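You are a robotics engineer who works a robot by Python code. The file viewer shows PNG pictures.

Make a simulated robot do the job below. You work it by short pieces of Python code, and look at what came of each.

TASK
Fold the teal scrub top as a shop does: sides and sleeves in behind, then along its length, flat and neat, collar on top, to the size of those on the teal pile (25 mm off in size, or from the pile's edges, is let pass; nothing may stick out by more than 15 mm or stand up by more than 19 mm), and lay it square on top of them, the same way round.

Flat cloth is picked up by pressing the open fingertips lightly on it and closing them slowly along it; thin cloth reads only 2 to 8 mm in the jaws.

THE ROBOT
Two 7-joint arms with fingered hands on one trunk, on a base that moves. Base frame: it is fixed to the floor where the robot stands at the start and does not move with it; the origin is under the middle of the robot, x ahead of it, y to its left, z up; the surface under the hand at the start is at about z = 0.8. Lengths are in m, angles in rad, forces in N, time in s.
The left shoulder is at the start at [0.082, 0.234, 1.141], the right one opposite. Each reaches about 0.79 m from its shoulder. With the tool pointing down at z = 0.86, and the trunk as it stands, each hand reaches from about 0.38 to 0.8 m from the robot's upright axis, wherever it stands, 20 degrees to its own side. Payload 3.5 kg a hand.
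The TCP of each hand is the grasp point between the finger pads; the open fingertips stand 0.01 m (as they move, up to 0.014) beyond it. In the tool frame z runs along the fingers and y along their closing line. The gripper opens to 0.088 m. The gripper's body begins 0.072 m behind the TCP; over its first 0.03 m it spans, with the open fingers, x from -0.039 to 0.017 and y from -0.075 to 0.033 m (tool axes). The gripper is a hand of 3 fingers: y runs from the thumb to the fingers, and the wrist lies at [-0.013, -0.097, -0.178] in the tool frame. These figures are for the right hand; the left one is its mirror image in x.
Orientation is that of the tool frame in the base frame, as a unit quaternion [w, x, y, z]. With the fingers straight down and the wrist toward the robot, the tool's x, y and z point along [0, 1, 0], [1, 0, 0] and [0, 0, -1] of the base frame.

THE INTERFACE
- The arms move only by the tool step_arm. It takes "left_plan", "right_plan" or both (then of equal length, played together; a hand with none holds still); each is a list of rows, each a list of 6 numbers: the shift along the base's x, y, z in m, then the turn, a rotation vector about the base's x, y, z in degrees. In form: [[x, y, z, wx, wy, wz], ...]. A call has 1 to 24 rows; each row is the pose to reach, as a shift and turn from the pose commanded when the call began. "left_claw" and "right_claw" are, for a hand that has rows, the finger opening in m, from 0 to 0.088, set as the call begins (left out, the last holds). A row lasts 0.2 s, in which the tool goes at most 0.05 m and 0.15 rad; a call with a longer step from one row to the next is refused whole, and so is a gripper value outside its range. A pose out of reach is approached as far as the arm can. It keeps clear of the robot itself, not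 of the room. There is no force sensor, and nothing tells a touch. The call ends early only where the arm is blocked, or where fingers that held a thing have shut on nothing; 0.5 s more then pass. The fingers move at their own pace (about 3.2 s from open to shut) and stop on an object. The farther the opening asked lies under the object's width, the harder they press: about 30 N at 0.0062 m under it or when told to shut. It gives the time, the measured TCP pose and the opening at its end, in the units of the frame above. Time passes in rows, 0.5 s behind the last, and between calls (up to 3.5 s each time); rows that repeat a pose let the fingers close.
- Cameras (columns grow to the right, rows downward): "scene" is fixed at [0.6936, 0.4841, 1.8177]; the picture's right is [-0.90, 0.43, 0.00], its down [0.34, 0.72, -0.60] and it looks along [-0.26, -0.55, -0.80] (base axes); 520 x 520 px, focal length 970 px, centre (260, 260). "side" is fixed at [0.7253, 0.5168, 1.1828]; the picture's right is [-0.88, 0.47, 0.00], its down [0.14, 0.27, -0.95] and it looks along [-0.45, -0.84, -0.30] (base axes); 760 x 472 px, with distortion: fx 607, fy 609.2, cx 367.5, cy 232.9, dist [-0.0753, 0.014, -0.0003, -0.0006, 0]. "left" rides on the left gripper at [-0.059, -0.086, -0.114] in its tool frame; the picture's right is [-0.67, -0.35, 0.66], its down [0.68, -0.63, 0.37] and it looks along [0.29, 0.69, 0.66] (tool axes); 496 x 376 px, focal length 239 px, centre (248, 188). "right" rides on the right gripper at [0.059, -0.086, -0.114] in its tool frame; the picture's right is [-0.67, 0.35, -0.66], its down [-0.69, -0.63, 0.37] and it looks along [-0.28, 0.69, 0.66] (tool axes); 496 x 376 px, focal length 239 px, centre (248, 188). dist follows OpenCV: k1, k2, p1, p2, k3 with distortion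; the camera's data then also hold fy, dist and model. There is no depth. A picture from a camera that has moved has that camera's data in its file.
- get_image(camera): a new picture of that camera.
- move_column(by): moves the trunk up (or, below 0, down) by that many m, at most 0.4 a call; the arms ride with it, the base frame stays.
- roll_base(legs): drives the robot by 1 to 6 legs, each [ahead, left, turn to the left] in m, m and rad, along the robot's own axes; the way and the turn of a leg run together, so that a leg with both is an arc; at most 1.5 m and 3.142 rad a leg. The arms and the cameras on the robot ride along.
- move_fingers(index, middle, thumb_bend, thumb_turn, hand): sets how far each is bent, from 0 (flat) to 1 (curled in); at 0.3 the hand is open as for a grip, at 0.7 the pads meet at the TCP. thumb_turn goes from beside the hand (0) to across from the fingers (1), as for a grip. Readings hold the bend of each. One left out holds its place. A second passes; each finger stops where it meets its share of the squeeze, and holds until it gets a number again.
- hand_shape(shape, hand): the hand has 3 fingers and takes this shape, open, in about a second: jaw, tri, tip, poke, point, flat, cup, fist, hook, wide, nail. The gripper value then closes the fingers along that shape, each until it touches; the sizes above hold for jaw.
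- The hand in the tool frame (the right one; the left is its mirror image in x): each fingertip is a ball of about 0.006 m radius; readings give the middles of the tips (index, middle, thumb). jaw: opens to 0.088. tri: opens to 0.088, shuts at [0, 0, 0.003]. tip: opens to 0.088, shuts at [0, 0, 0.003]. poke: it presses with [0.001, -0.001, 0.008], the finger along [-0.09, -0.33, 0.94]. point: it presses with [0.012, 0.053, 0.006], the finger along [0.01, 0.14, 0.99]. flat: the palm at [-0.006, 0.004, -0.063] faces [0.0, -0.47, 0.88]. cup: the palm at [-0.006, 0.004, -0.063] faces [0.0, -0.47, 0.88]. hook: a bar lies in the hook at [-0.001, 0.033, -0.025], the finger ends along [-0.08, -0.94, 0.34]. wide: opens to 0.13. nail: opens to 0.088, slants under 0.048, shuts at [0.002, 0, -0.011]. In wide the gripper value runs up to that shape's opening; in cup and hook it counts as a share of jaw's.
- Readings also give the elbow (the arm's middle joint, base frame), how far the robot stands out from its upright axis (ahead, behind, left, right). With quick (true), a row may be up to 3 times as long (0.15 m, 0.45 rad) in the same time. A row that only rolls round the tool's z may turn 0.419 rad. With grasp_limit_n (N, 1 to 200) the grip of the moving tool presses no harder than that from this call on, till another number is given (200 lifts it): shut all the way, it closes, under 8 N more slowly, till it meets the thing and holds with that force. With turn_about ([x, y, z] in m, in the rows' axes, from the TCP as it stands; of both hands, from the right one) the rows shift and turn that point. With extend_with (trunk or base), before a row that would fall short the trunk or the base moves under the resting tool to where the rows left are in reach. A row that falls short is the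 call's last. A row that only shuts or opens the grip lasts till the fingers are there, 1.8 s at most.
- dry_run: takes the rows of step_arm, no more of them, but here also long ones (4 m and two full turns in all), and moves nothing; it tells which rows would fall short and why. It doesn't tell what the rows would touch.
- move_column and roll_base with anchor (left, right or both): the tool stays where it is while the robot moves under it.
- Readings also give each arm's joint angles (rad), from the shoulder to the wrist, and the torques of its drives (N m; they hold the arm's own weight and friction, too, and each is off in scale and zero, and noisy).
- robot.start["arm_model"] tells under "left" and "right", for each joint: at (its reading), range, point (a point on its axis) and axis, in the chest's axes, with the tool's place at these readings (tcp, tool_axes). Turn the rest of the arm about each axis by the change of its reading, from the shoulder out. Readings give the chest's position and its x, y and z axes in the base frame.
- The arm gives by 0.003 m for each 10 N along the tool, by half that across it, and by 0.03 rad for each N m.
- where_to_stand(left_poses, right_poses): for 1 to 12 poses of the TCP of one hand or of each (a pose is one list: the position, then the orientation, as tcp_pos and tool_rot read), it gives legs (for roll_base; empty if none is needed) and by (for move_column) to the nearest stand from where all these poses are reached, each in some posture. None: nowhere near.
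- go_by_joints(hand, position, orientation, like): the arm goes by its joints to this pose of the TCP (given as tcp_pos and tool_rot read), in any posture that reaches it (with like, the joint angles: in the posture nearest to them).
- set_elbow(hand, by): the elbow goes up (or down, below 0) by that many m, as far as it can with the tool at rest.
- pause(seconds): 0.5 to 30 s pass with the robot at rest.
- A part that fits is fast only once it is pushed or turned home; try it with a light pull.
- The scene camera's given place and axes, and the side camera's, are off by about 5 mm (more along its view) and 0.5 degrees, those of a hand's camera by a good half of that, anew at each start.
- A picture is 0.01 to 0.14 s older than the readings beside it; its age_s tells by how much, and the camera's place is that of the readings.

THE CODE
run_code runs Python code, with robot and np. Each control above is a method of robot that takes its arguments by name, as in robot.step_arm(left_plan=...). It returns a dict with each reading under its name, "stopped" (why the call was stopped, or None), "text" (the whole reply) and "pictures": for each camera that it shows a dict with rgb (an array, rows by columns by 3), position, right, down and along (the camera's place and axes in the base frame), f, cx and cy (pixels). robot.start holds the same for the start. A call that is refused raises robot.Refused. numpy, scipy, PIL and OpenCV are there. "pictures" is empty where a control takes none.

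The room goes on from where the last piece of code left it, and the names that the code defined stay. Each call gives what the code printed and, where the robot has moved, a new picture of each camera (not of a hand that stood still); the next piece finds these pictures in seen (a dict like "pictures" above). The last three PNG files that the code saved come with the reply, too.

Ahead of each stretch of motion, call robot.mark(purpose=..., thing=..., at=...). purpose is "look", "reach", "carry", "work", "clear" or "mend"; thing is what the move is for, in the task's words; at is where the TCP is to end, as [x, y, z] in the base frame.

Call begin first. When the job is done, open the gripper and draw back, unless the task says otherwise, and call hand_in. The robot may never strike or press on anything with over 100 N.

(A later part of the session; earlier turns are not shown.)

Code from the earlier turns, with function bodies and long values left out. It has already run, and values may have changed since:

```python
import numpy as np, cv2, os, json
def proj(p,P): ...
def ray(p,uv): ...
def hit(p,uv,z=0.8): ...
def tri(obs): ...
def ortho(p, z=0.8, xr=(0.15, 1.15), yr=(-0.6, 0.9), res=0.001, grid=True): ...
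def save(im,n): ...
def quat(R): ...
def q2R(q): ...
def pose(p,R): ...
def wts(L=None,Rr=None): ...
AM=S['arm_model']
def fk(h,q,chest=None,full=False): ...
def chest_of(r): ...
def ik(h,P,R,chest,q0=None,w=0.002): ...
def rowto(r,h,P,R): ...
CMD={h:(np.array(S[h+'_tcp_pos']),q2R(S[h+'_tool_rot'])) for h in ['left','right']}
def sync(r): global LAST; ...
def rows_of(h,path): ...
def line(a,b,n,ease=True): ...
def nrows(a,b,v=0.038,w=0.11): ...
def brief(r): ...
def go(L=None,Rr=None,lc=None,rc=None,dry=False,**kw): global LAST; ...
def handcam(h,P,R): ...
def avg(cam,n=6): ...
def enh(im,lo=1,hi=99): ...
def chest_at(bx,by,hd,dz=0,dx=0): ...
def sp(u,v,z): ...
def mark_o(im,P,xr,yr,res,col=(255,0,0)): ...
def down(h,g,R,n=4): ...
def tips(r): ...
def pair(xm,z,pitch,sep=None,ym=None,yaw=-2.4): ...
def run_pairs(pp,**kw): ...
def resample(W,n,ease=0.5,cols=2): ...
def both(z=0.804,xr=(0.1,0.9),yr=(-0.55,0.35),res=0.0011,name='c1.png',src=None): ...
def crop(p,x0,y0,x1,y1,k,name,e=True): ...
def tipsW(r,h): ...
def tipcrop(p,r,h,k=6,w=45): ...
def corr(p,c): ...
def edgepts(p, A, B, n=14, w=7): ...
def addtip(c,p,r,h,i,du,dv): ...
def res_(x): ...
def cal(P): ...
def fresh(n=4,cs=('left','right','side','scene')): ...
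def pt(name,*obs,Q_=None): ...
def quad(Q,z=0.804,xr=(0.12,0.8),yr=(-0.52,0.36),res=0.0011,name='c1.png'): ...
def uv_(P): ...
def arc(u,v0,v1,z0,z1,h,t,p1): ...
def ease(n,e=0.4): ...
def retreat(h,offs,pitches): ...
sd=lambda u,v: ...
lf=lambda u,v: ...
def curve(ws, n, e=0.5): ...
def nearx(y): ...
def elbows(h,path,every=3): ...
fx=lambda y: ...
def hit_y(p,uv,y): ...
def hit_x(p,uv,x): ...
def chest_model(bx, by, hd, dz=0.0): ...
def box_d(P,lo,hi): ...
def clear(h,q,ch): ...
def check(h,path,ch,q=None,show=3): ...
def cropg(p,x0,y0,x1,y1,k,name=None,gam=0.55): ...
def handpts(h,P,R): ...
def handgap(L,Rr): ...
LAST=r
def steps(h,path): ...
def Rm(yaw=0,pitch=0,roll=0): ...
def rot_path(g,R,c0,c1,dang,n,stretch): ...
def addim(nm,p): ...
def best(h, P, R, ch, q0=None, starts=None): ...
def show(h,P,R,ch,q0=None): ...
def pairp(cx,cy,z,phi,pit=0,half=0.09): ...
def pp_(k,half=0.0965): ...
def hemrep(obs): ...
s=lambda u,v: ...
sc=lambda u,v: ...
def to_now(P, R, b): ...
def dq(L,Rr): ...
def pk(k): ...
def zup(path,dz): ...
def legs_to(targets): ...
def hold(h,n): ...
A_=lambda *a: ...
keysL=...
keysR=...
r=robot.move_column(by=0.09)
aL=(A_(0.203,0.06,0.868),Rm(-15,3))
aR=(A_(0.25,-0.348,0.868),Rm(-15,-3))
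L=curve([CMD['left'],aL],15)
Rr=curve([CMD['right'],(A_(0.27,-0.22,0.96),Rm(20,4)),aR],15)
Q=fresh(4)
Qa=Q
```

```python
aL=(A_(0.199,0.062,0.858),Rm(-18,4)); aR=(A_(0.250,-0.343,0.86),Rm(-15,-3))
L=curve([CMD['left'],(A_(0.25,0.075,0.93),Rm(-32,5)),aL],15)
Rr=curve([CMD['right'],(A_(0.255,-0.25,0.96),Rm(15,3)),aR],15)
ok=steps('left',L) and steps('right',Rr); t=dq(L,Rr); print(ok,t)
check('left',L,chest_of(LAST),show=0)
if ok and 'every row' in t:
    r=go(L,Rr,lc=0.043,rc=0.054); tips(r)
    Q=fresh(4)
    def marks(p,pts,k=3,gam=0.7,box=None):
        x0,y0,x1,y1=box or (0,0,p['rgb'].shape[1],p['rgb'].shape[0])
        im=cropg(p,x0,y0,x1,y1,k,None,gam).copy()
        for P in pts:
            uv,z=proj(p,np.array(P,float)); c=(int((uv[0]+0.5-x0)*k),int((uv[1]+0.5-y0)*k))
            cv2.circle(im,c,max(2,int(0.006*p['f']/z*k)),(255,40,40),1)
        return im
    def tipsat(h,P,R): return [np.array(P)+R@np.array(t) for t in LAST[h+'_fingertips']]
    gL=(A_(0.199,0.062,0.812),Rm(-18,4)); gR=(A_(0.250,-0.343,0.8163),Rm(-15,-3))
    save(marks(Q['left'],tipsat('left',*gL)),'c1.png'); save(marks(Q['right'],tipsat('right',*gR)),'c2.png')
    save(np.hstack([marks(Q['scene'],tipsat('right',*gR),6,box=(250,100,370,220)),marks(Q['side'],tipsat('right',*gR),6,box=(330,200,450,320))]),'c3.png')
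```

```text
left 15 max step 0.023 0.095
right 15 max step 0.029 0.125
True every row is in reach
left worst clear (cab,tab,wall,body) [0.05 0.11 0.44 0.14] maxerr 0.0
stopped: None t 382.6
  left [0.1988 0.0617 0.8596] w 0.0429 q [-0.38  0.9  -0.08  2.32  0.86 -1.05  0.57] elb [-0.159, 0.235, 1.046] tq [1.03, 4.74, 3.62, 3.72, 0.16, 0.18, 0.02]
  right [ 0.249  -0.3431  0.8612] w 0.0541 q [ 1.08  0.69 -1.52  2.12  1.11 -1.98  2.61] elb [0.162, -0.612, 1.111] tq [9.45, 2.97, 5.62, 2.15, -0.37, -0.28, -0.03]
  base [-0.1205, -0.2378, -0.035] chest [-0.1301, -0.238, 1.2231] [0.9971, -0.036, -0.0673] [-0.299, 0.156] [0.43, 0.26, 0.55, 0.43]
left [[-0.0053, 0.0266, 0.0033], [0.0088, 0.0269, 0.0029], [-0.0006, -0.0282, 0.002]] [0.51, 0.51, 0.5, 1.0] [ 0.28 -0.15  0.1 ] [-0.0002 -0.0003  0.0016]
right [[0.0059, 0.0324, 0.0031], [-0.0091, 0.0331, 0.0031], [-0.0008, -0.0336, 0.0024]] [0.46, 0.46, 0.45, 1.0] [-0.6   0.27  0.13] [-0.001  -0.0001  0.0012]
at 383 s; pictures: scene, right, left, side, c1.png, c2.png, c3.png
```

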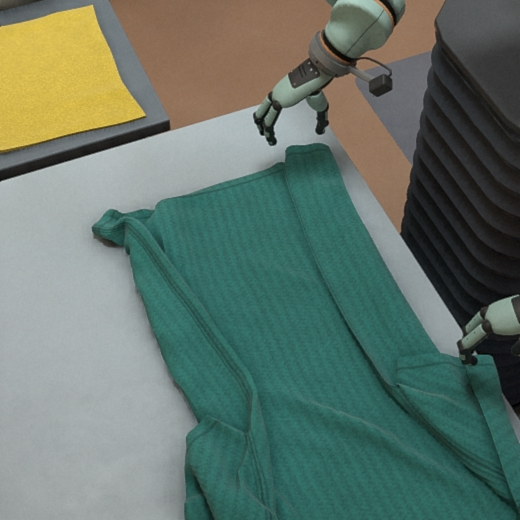

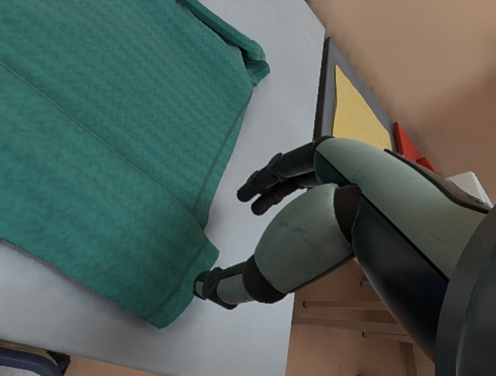

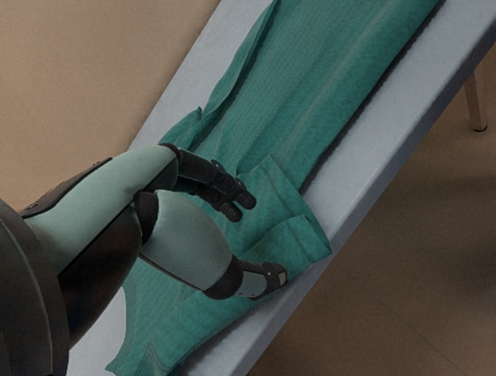

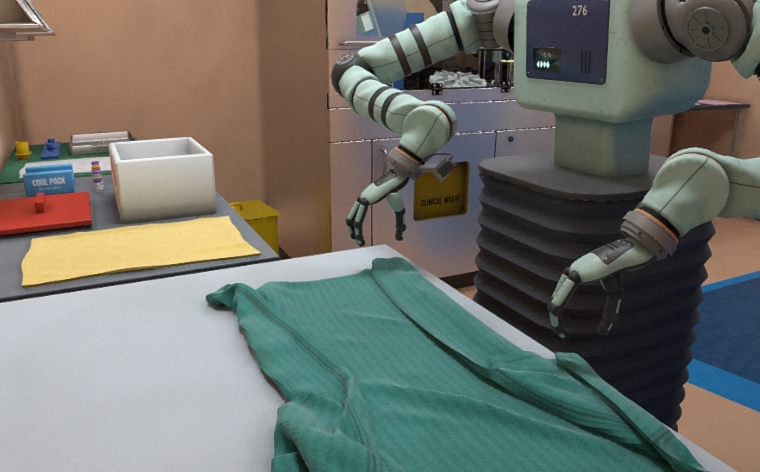

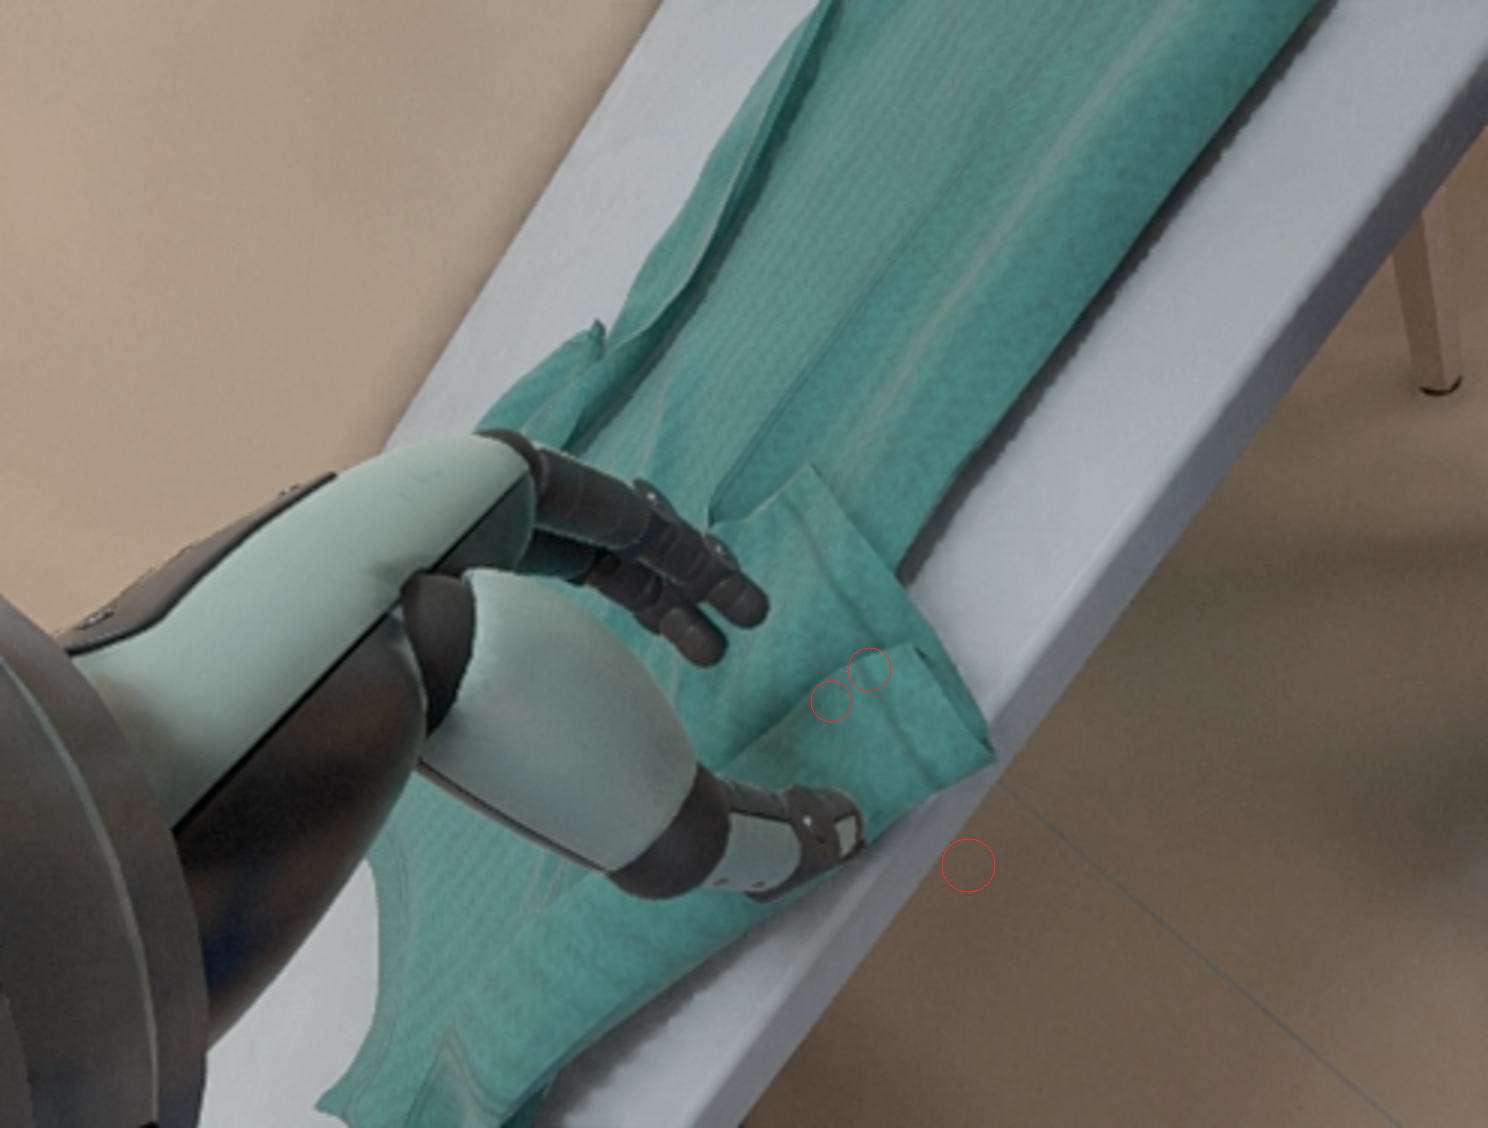

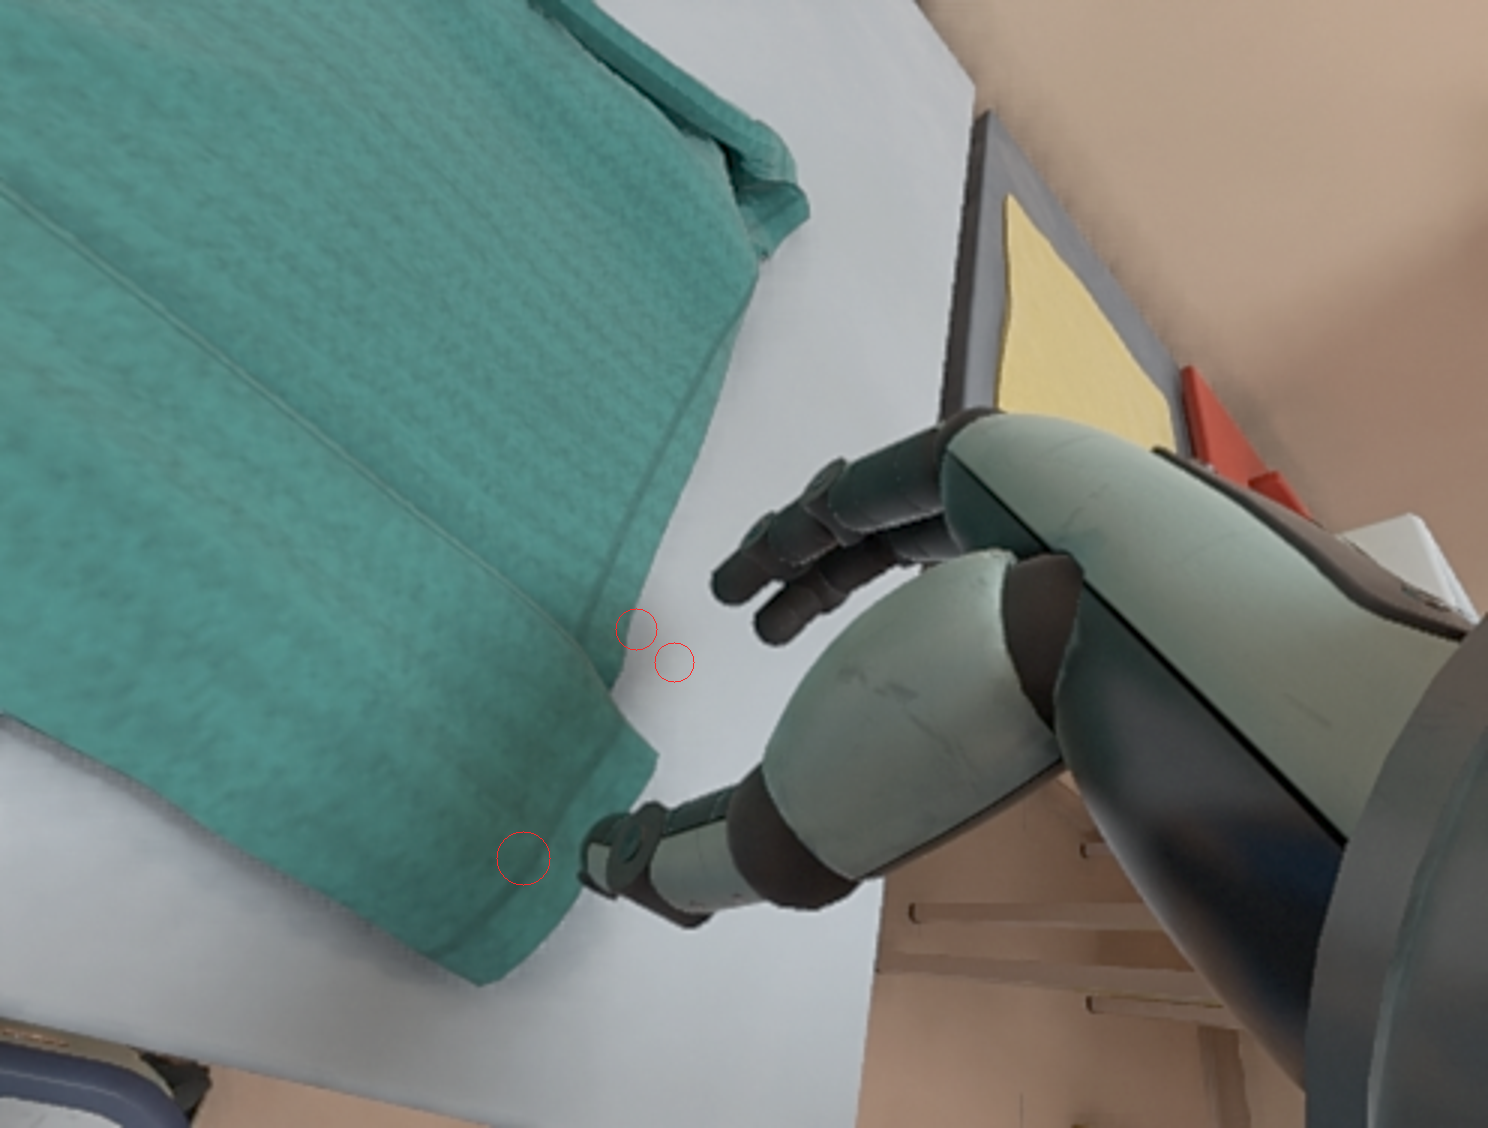

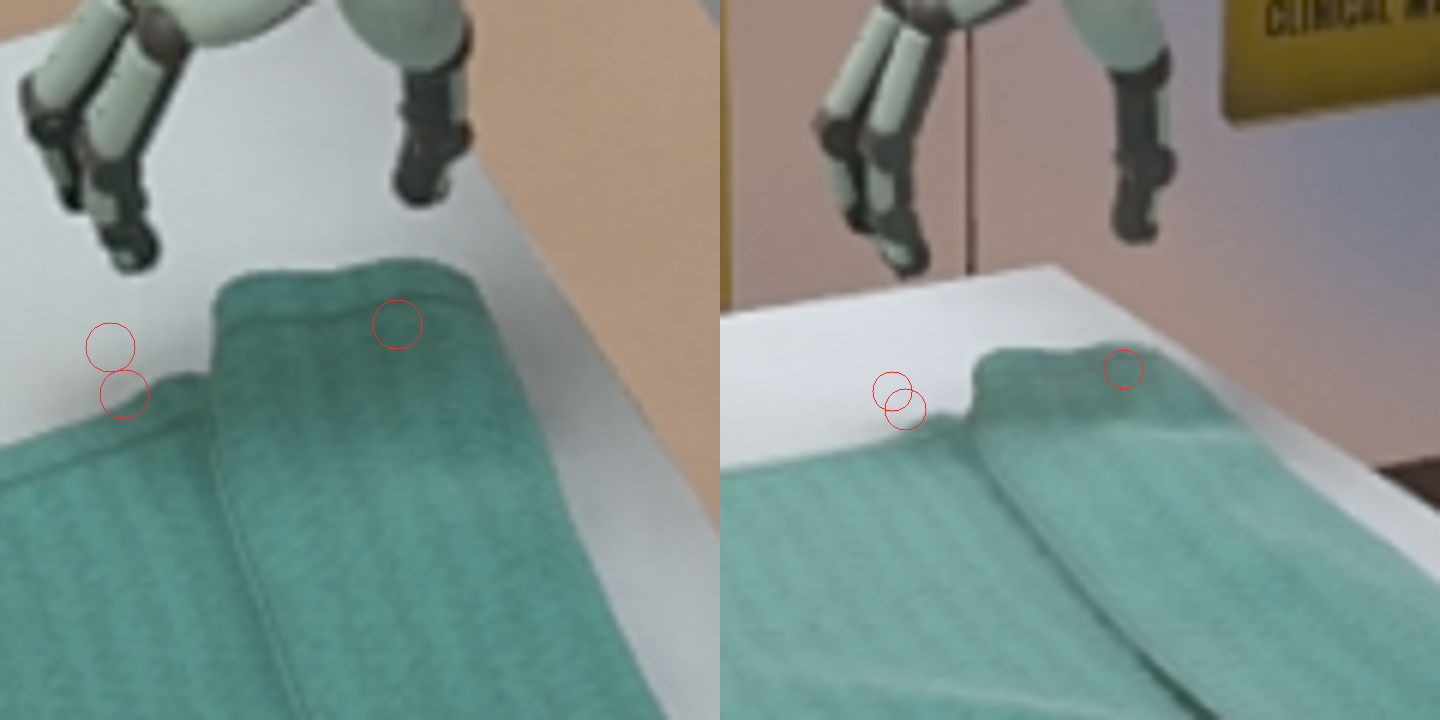

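```python
for nm,a,b in [('tip',(918/3,645/3),(30+230/5,120+623/5)),('outer',(997/3,762/3),(30+88/5,120+550/5)),('cuff low',(812/3,465/3),(30+505/5,120+843/5)),('underarm',(712/3,525/3),(30+630/5,120+715/5)),('collar tip',(317/3,1106/3),(30+795/5,120+122/5))]:
    X,e=tri([(Q['left'],(a[0]-0.5,a[1]-0.5)),(Qa['right'],(b[0]-0.5,b[1]-0.5))]); print(nm,np.round(X,4),np.round(e,4))
for nm,a,b in [('flap corner',(657/3,752/3),(286.6,147.5)),('crease corner',(482/3,986/3),(328.6,146.4))]:
    X,e=tri([(Q['right'],(a[0]-0.5,a[1]-0.5)),(Q['scene'],b)]); print(nm,np.round(X,4),np.round(e,4))
print(np.round(hit(Q['right'],(610/3,688/3),0.807),3),np.round(hit(Q['right'],(640/3,590/3),0.805),3))
print(AM['right']['range'])
```

```text
tip [0.2092 0.0353 0.8161] [0.0006 0.0006]
outer [0.1787 0.0468 0.8079] [0.0017 0.0017]
cuff low [0.2864 0.0036 0.8144] [0.0017 0.0017]
underarm [0.3064 0.0396 0.8227] [0.0007 0.0007]
collar tip [0.3167 0.308  0.8264] [0.0013 0.0013]
flap corner [ 0.2506 -0.359   0.8192] [0.0007 0.0007]
crease corner [ 0.1939 -0.3375  0.8159] [0.002 0.002]
[ 0.265 -0.346  0.807] [ 0.298 -0.346  0.805]
[[-1.15192, 2.96706], [-0.40143, 2.56563], [-2.56563, 2.56563], [0.03491, 2.51327], [-2.86234, 2.86234], [-2.86234, 2.86234], [-3.00197, 3.00197]]
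at 383 s; pictures: none, as the robot has not moved
```

```python
def uvec(yaw): return A_(np.cos(np.radians(yaw)),np.sin(np.radians(yaw)),0)
robot.mark(purpose='reach',thing='near sleeve and hem corner of the teal scrub top',at=[0.201,0.062,0.8115])
gL=(A_(0.201,0.062,0.8115),Rm(-18,5)); gR=(A_(0.2477,-0.349,0.816),Rm(-24,-4))
L=line(CMD['left'],gL,4); Rr=line(CMD['right'],gR,4)
t=dq(L,Rr); print(t)
if 'every row' in t:
    r=go(L,Rr)
    eR=(gR[0]-0.024*uvec(-24)+A_(0,0,0.002),gR[1]); eL=(gL[0]+0.003*uvec(-18)+A_(0,0,0.0005),gL[1])
    L=line(gL,eL,8,False)+[eL]*3; Rr=line(gR,eR,10,False)+[eR]
    r=go(L,Rr,lc=0.0,rc=0.0); tips(r)
    Q=fresh(3)
    cropg(Q['left'],140,130,400,376,5,'c1.png',0.7); cropg(Q['right'],100,130,360,376,5,'c2.png',0.7)
    save(np.hstack([cropg(Q['scene'],250,100,370,220,6,None,0.7),cropg(Q['side'],330,200,450,320,6,None,0.7)]),'c3.png')
```

```text
every row is in reach
stopped: None t 383.8
  left [0.2001 0.0616 0.8129] w 0.0429 q [-0.37  0.82 -0.16  2.18  0.75 -0.9   0.45] elb [-0.165, 0.218, 1.028] tq [0.1, 4.37, 3.34, 4.24, 0.14, 0.12, 0.03]
  right [ 0.2463 -0.3491  0.8175] w 0.0541 q [ 0.99  0.64 -1.53  2.    1.07 -1.99  2.72] elb [0.15, -0.603, 1.082] tq [9.35, 3.46, 5.26, 2.42, -0.36, -0.25, -0.07]
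  base [-0.1205, -0.2378, -0.035] chest [-0.1302, -0.238, 1.2231] [0.9971, -0.036, -0.0672] [-0.299, 0.156] [0.43, 0.26, 0.53, 0.42]
stopped: None t 386.6
  left [0.2033 0.0608 0.8142] w 0.0 q [-0.36  0.82 -0.16  2.18  0.76 -0.91  0.46] elb [-0.162, 0.218, 1.027] tq [0.03, 4.44, 3.24, 3.89, 0.1, 0.21, -0.01]
  right [ 0.2248 -0.3393  0.8193] w 0.0 q [ 0.98  0.6  -1.55  2.04  1.1  -2.08  2.81] elb [0.15, -0.595, 1.075] tq [8.79, 2.71, 4.93, 2.74, -0.2, -0.31, -0.05]
  base [-0.1205, -0.2378, -0.035] chest [-0.1302, -0.2379, 1.2232] [0.9971, -0.036, -0.0671] [-0.299, 0.156] [0.39, 0.26, 0.53, 0.41]
left [[-0.0056, 0.0029, 0.004], [0.0104, 0.0027, 0.0045], [-0.0001, -0.0088, 0.0041]] [0.7, 0.71, 0.7, 1.0] [0.14 0.05 0.  ] [-0.0006 -0.0003  0.0022]
right [[0.0061, 0.003, 0.0043], [-0.0098, 0.0049, 0.0052], [-0.0001, -0.0105, 0.0043]] [0.69, 0.7, 0.7, 1.0] [-0.39  0.14  0.41] [-0.001  -0.0001  0.0013]
at 387 s; pictures: scene, right, left, side, c1.png, c2.png, c3.png
```

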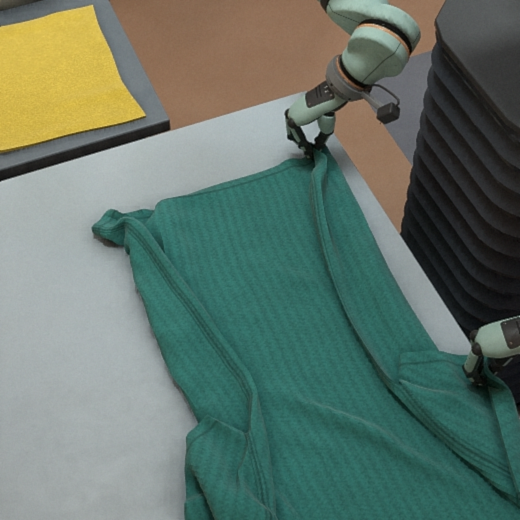

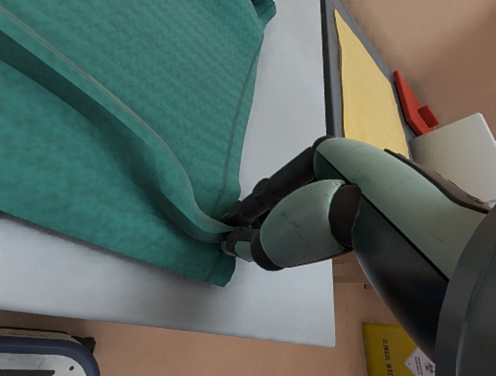

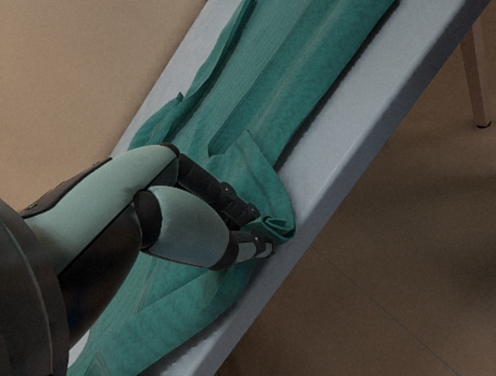

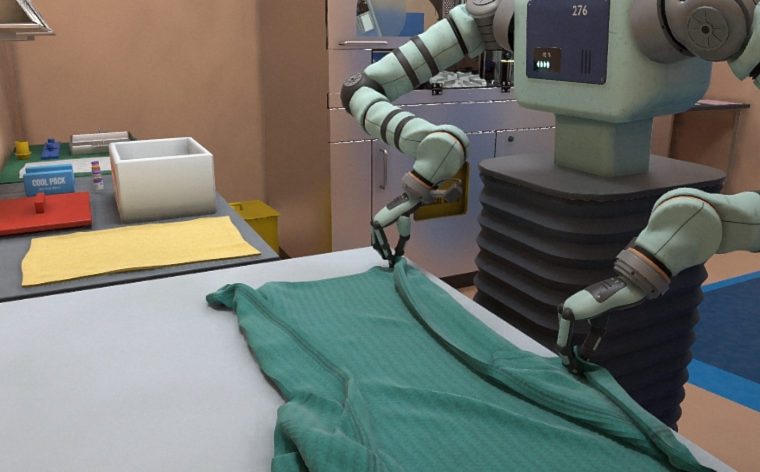

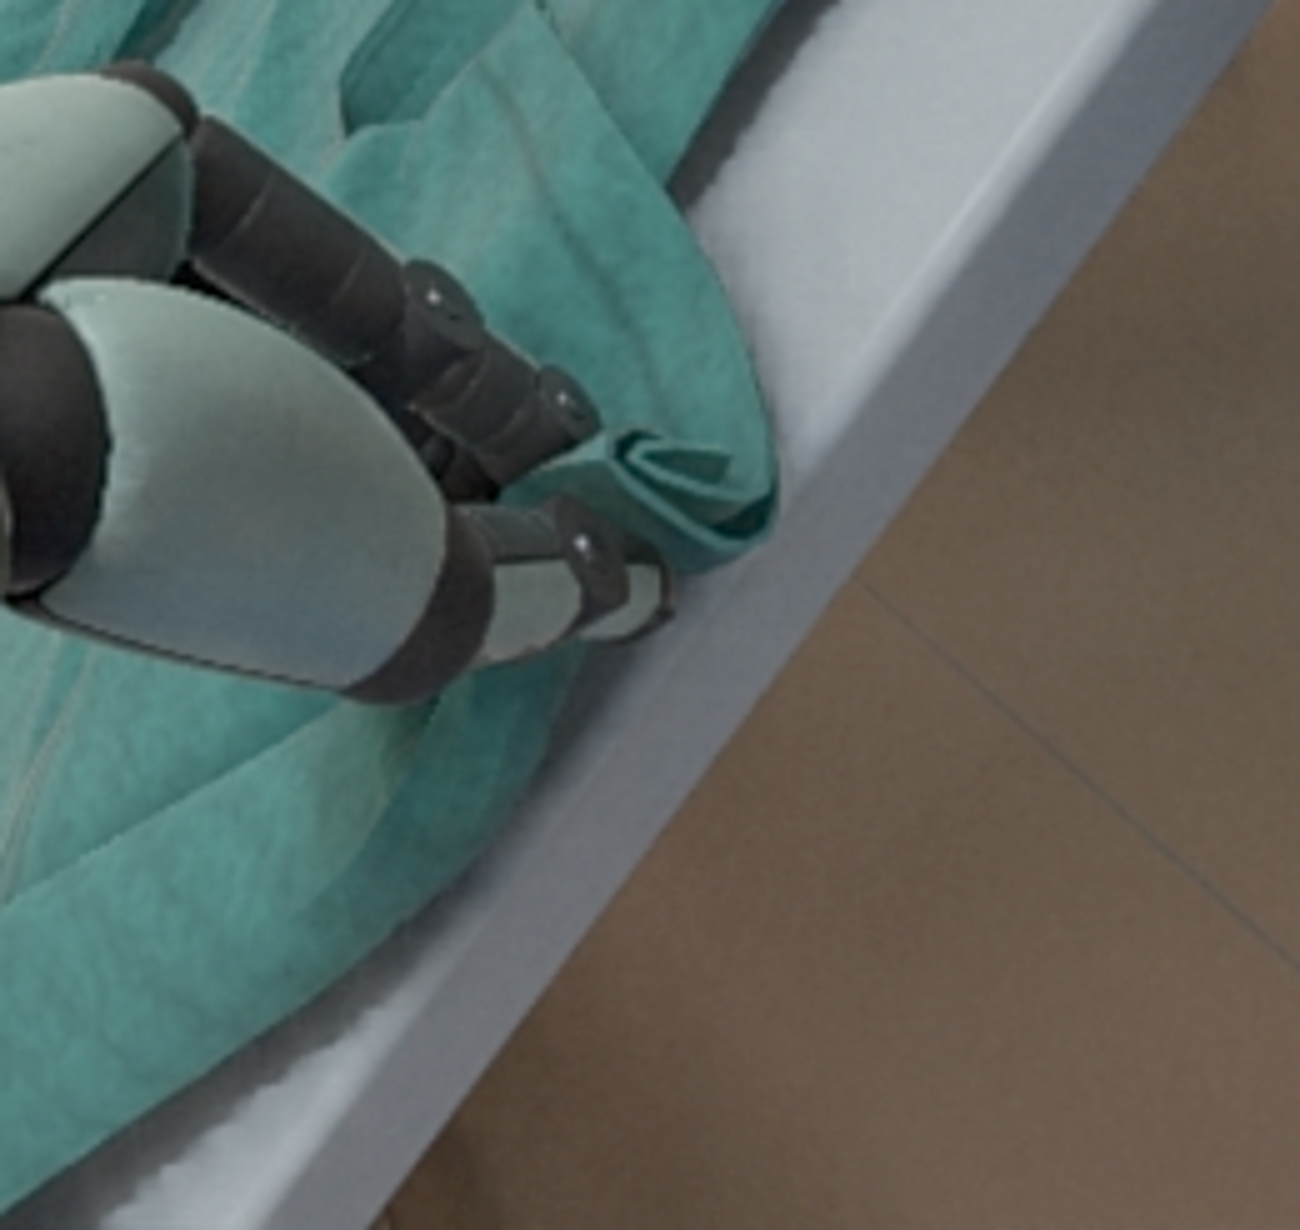

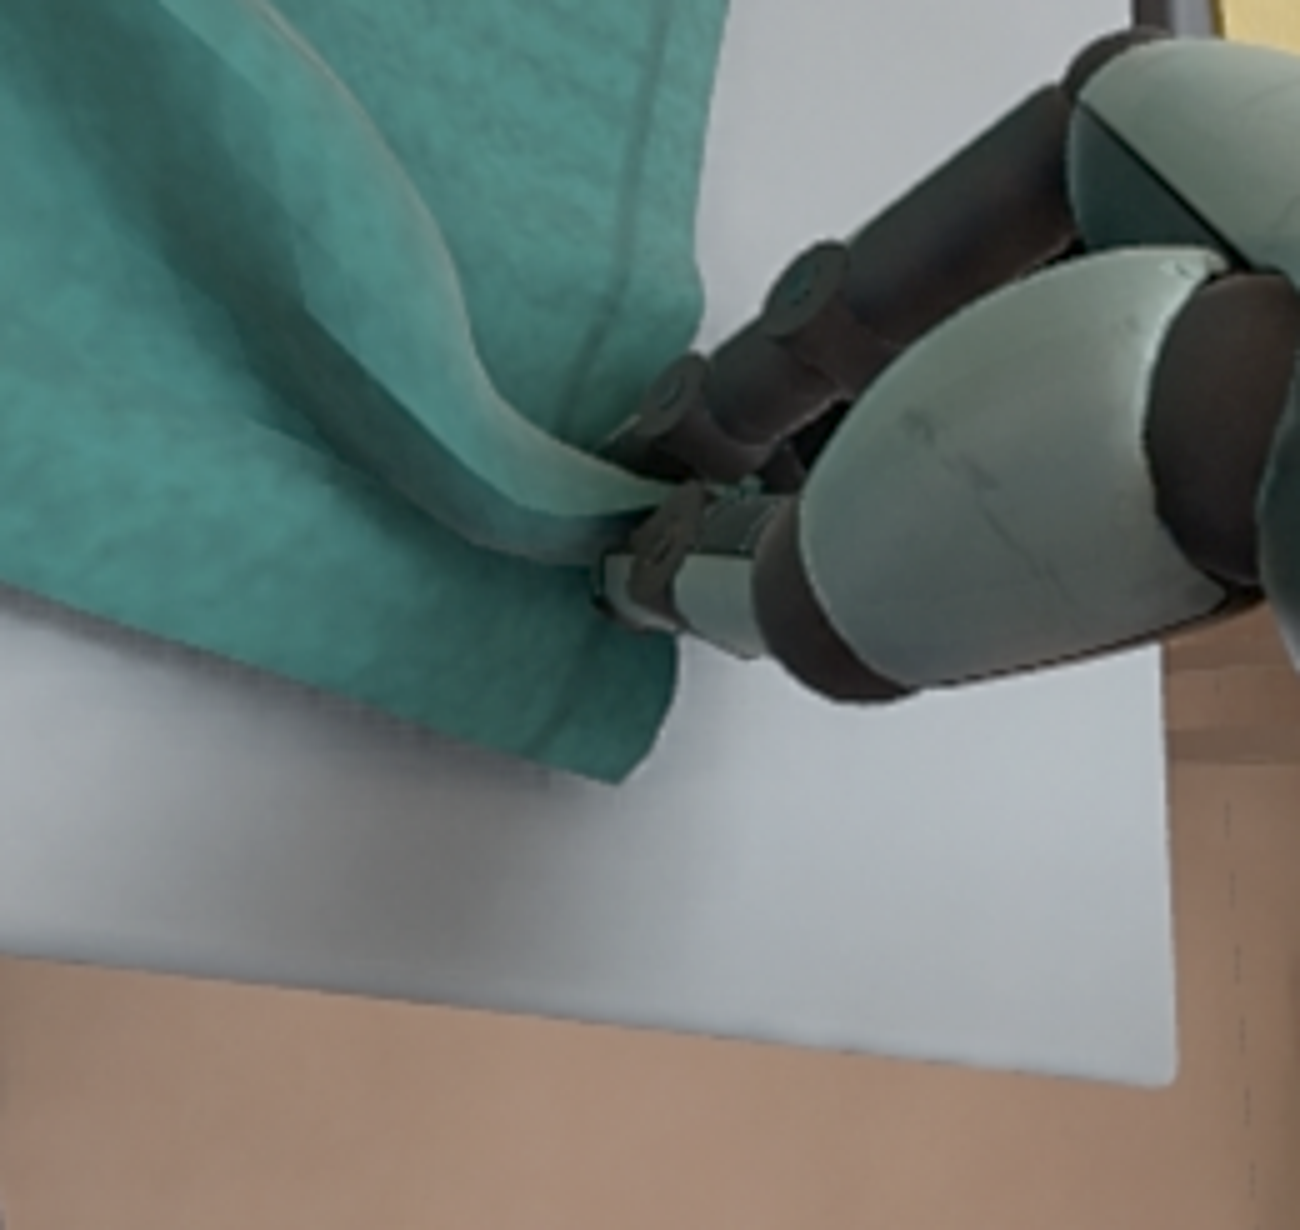

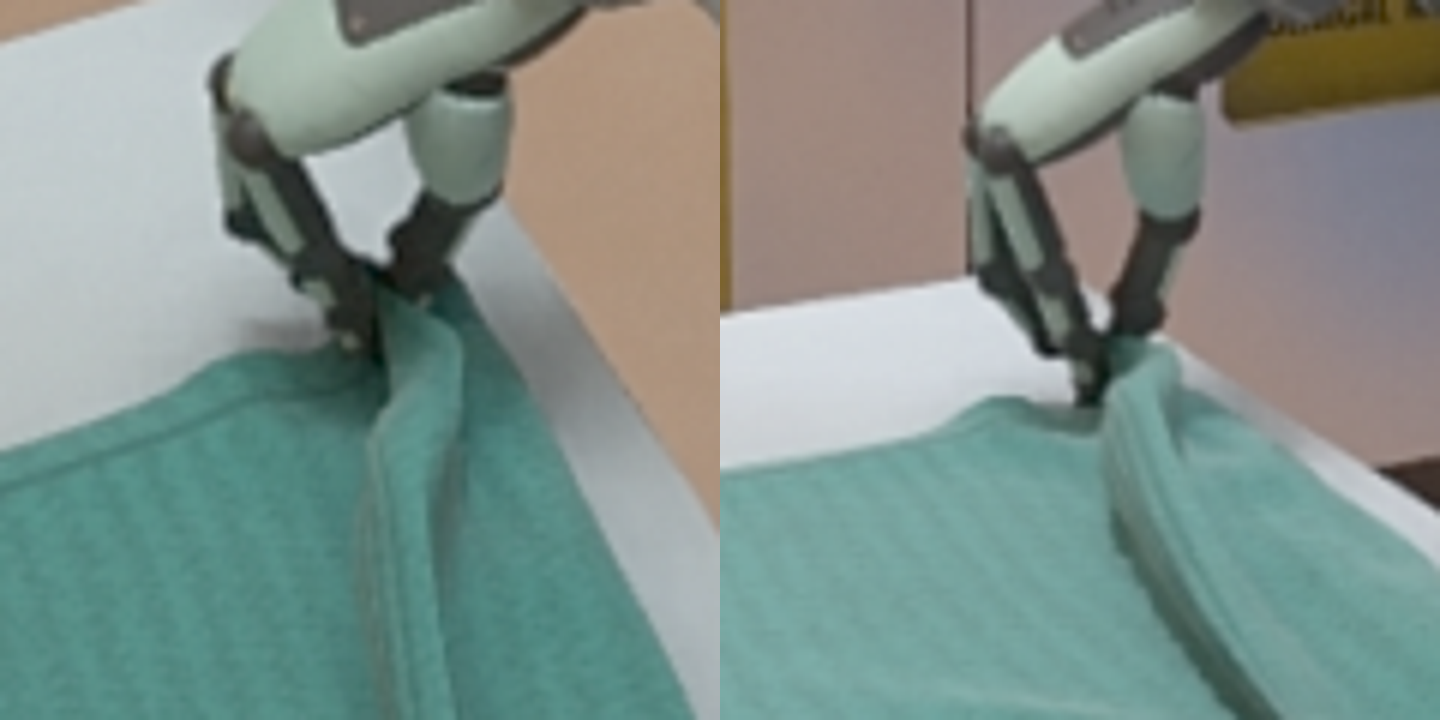

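```python
L=curve([CMD['left'],(A_(0.225,0.068,0.865),Rm(-12,3)),(A_(0.31,0.09,0.905),Rm(10,0)),(A_(0.39,0.11,0.878),Rm(28,0)),(A_(0.432,0.12,0.835),Rm(36,0))],16)
Rr=curve([CMD['right'],(A_(0.232,-0.339,0.835),Rm(-20,-4)),(A_(0.262,-0.339,0.848),Rm(-12,-8)),(A_(0.30,-0.338,0.828),Rm(-4,-14))],16)
ok=steps('left',L) and steps('right',Rr); t=dq(L,Rr); print(ok,t)
check('left',L,chest_of(LAST),show=5)
if ok and 'every row' in t:
    robot.mark(purpose='work',thing='fold the near side and sleeve of the teal scrub top in',at=[0.432,0.12,0.835])
    r=go(L,Rr); tips(r)
    Q=fresh(4)
    quad(Q,0.812,(0.12,0.66),(-0.42,0.38),0.001,'c1.png')
    cropg(Q['left'],0,0,496,376,3,'c2.png',0.7); crop(Q['side'],180,200,760,472,2,'c3.png')
```

```text
left 16 max step 0.024 0.085
right 16 max step 0.007 0.031
True every row is in reach
   left [0.21 0.06 0.83] err 0.0 0.0 elb [-0.16  0.22  1.03] clr [0.07 0.07 0.5  0.14] q [-0.3  0.8 -0.1  2.2  0.8 -1.   0.5]
   left [0.26 0.08 0.89] err 0.0 0.0 elb [-0.09  0.22  1.02] clr [0.06 0.14 0.5  0.15] q [-0.1  0.8 -0.1  2.2  0.9 -1.5  1. ]
   left [0.37 0.1  0.89] err 0.0 0.0 elb [0.01 0.18 0.99] clr [0.11 0.14 0.54 0.13] q [ 0.3  0.7 -0.1  1.9  0.8 -1.7  1.3]
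   left [0.43 0.12 0.84] err 0.0 0.0 elb [0.07 0.14 1.  ] clr [0.15 0.08 0.58 0.11] q [ 0.5  0.6 -0.2  1.5  0.6 -1.6  1.4]
left worst clear (cab,tab,wall,body) [0.06 0.07 0.49 0.11] maxerr 0.0
stopped: None t 390.6
  left [0.432  0.1196 0.8369] w 0.0 q [ 0.44  0.56 -0.21  1.48  0.58 -1.6   1.41] elb [0.066, 0.137, 0.994] tq [9.02, 4.65, 3.06, 4.44, -0.13, 0.11, 0.04]
  right [ 0.2992 -0.3381  0.8294] w 0.0 q [ 1.09  0.69 -1.45  1.82  1.13 -1.52  2.  ] elb [0.164, -0.609, 1.115] tq [11.39, 4.34, 6.14, 1.9, -0.21, -0.23, -0.05]
  base [-0.1205, -0.2378, -0.035] chest [-0.1284, -0.2383, 1.2239] [0.997, -0.036, -0.0682] [-0.299, 0.156] [0.58, 0.26, 0.46, 0.42]
left [[-0.0061, 0.0029, 0.0036], [0.0101, 0.0015, 0.004], [0.0006, -0.0065, 0.0035]] [0.7, 0.71, 0.7, 1.0] [ 0.46  0.41 -0.  ] [ 0.     -0.0004  0.0019]
right [[0.0065, 0.0021, 0.0045], [-0.0103, 0.0008, 0.003], [-0.0019, -0.0053, 0.0021]] [0.7, 0.72, 0.7, 1.0] [-0.15 -0.18  0.18] [-0.0008 -0.0001  0.0014]
at 392 s; pictures: scene, right, left, side, c1.png, c2.png, c3.png
```

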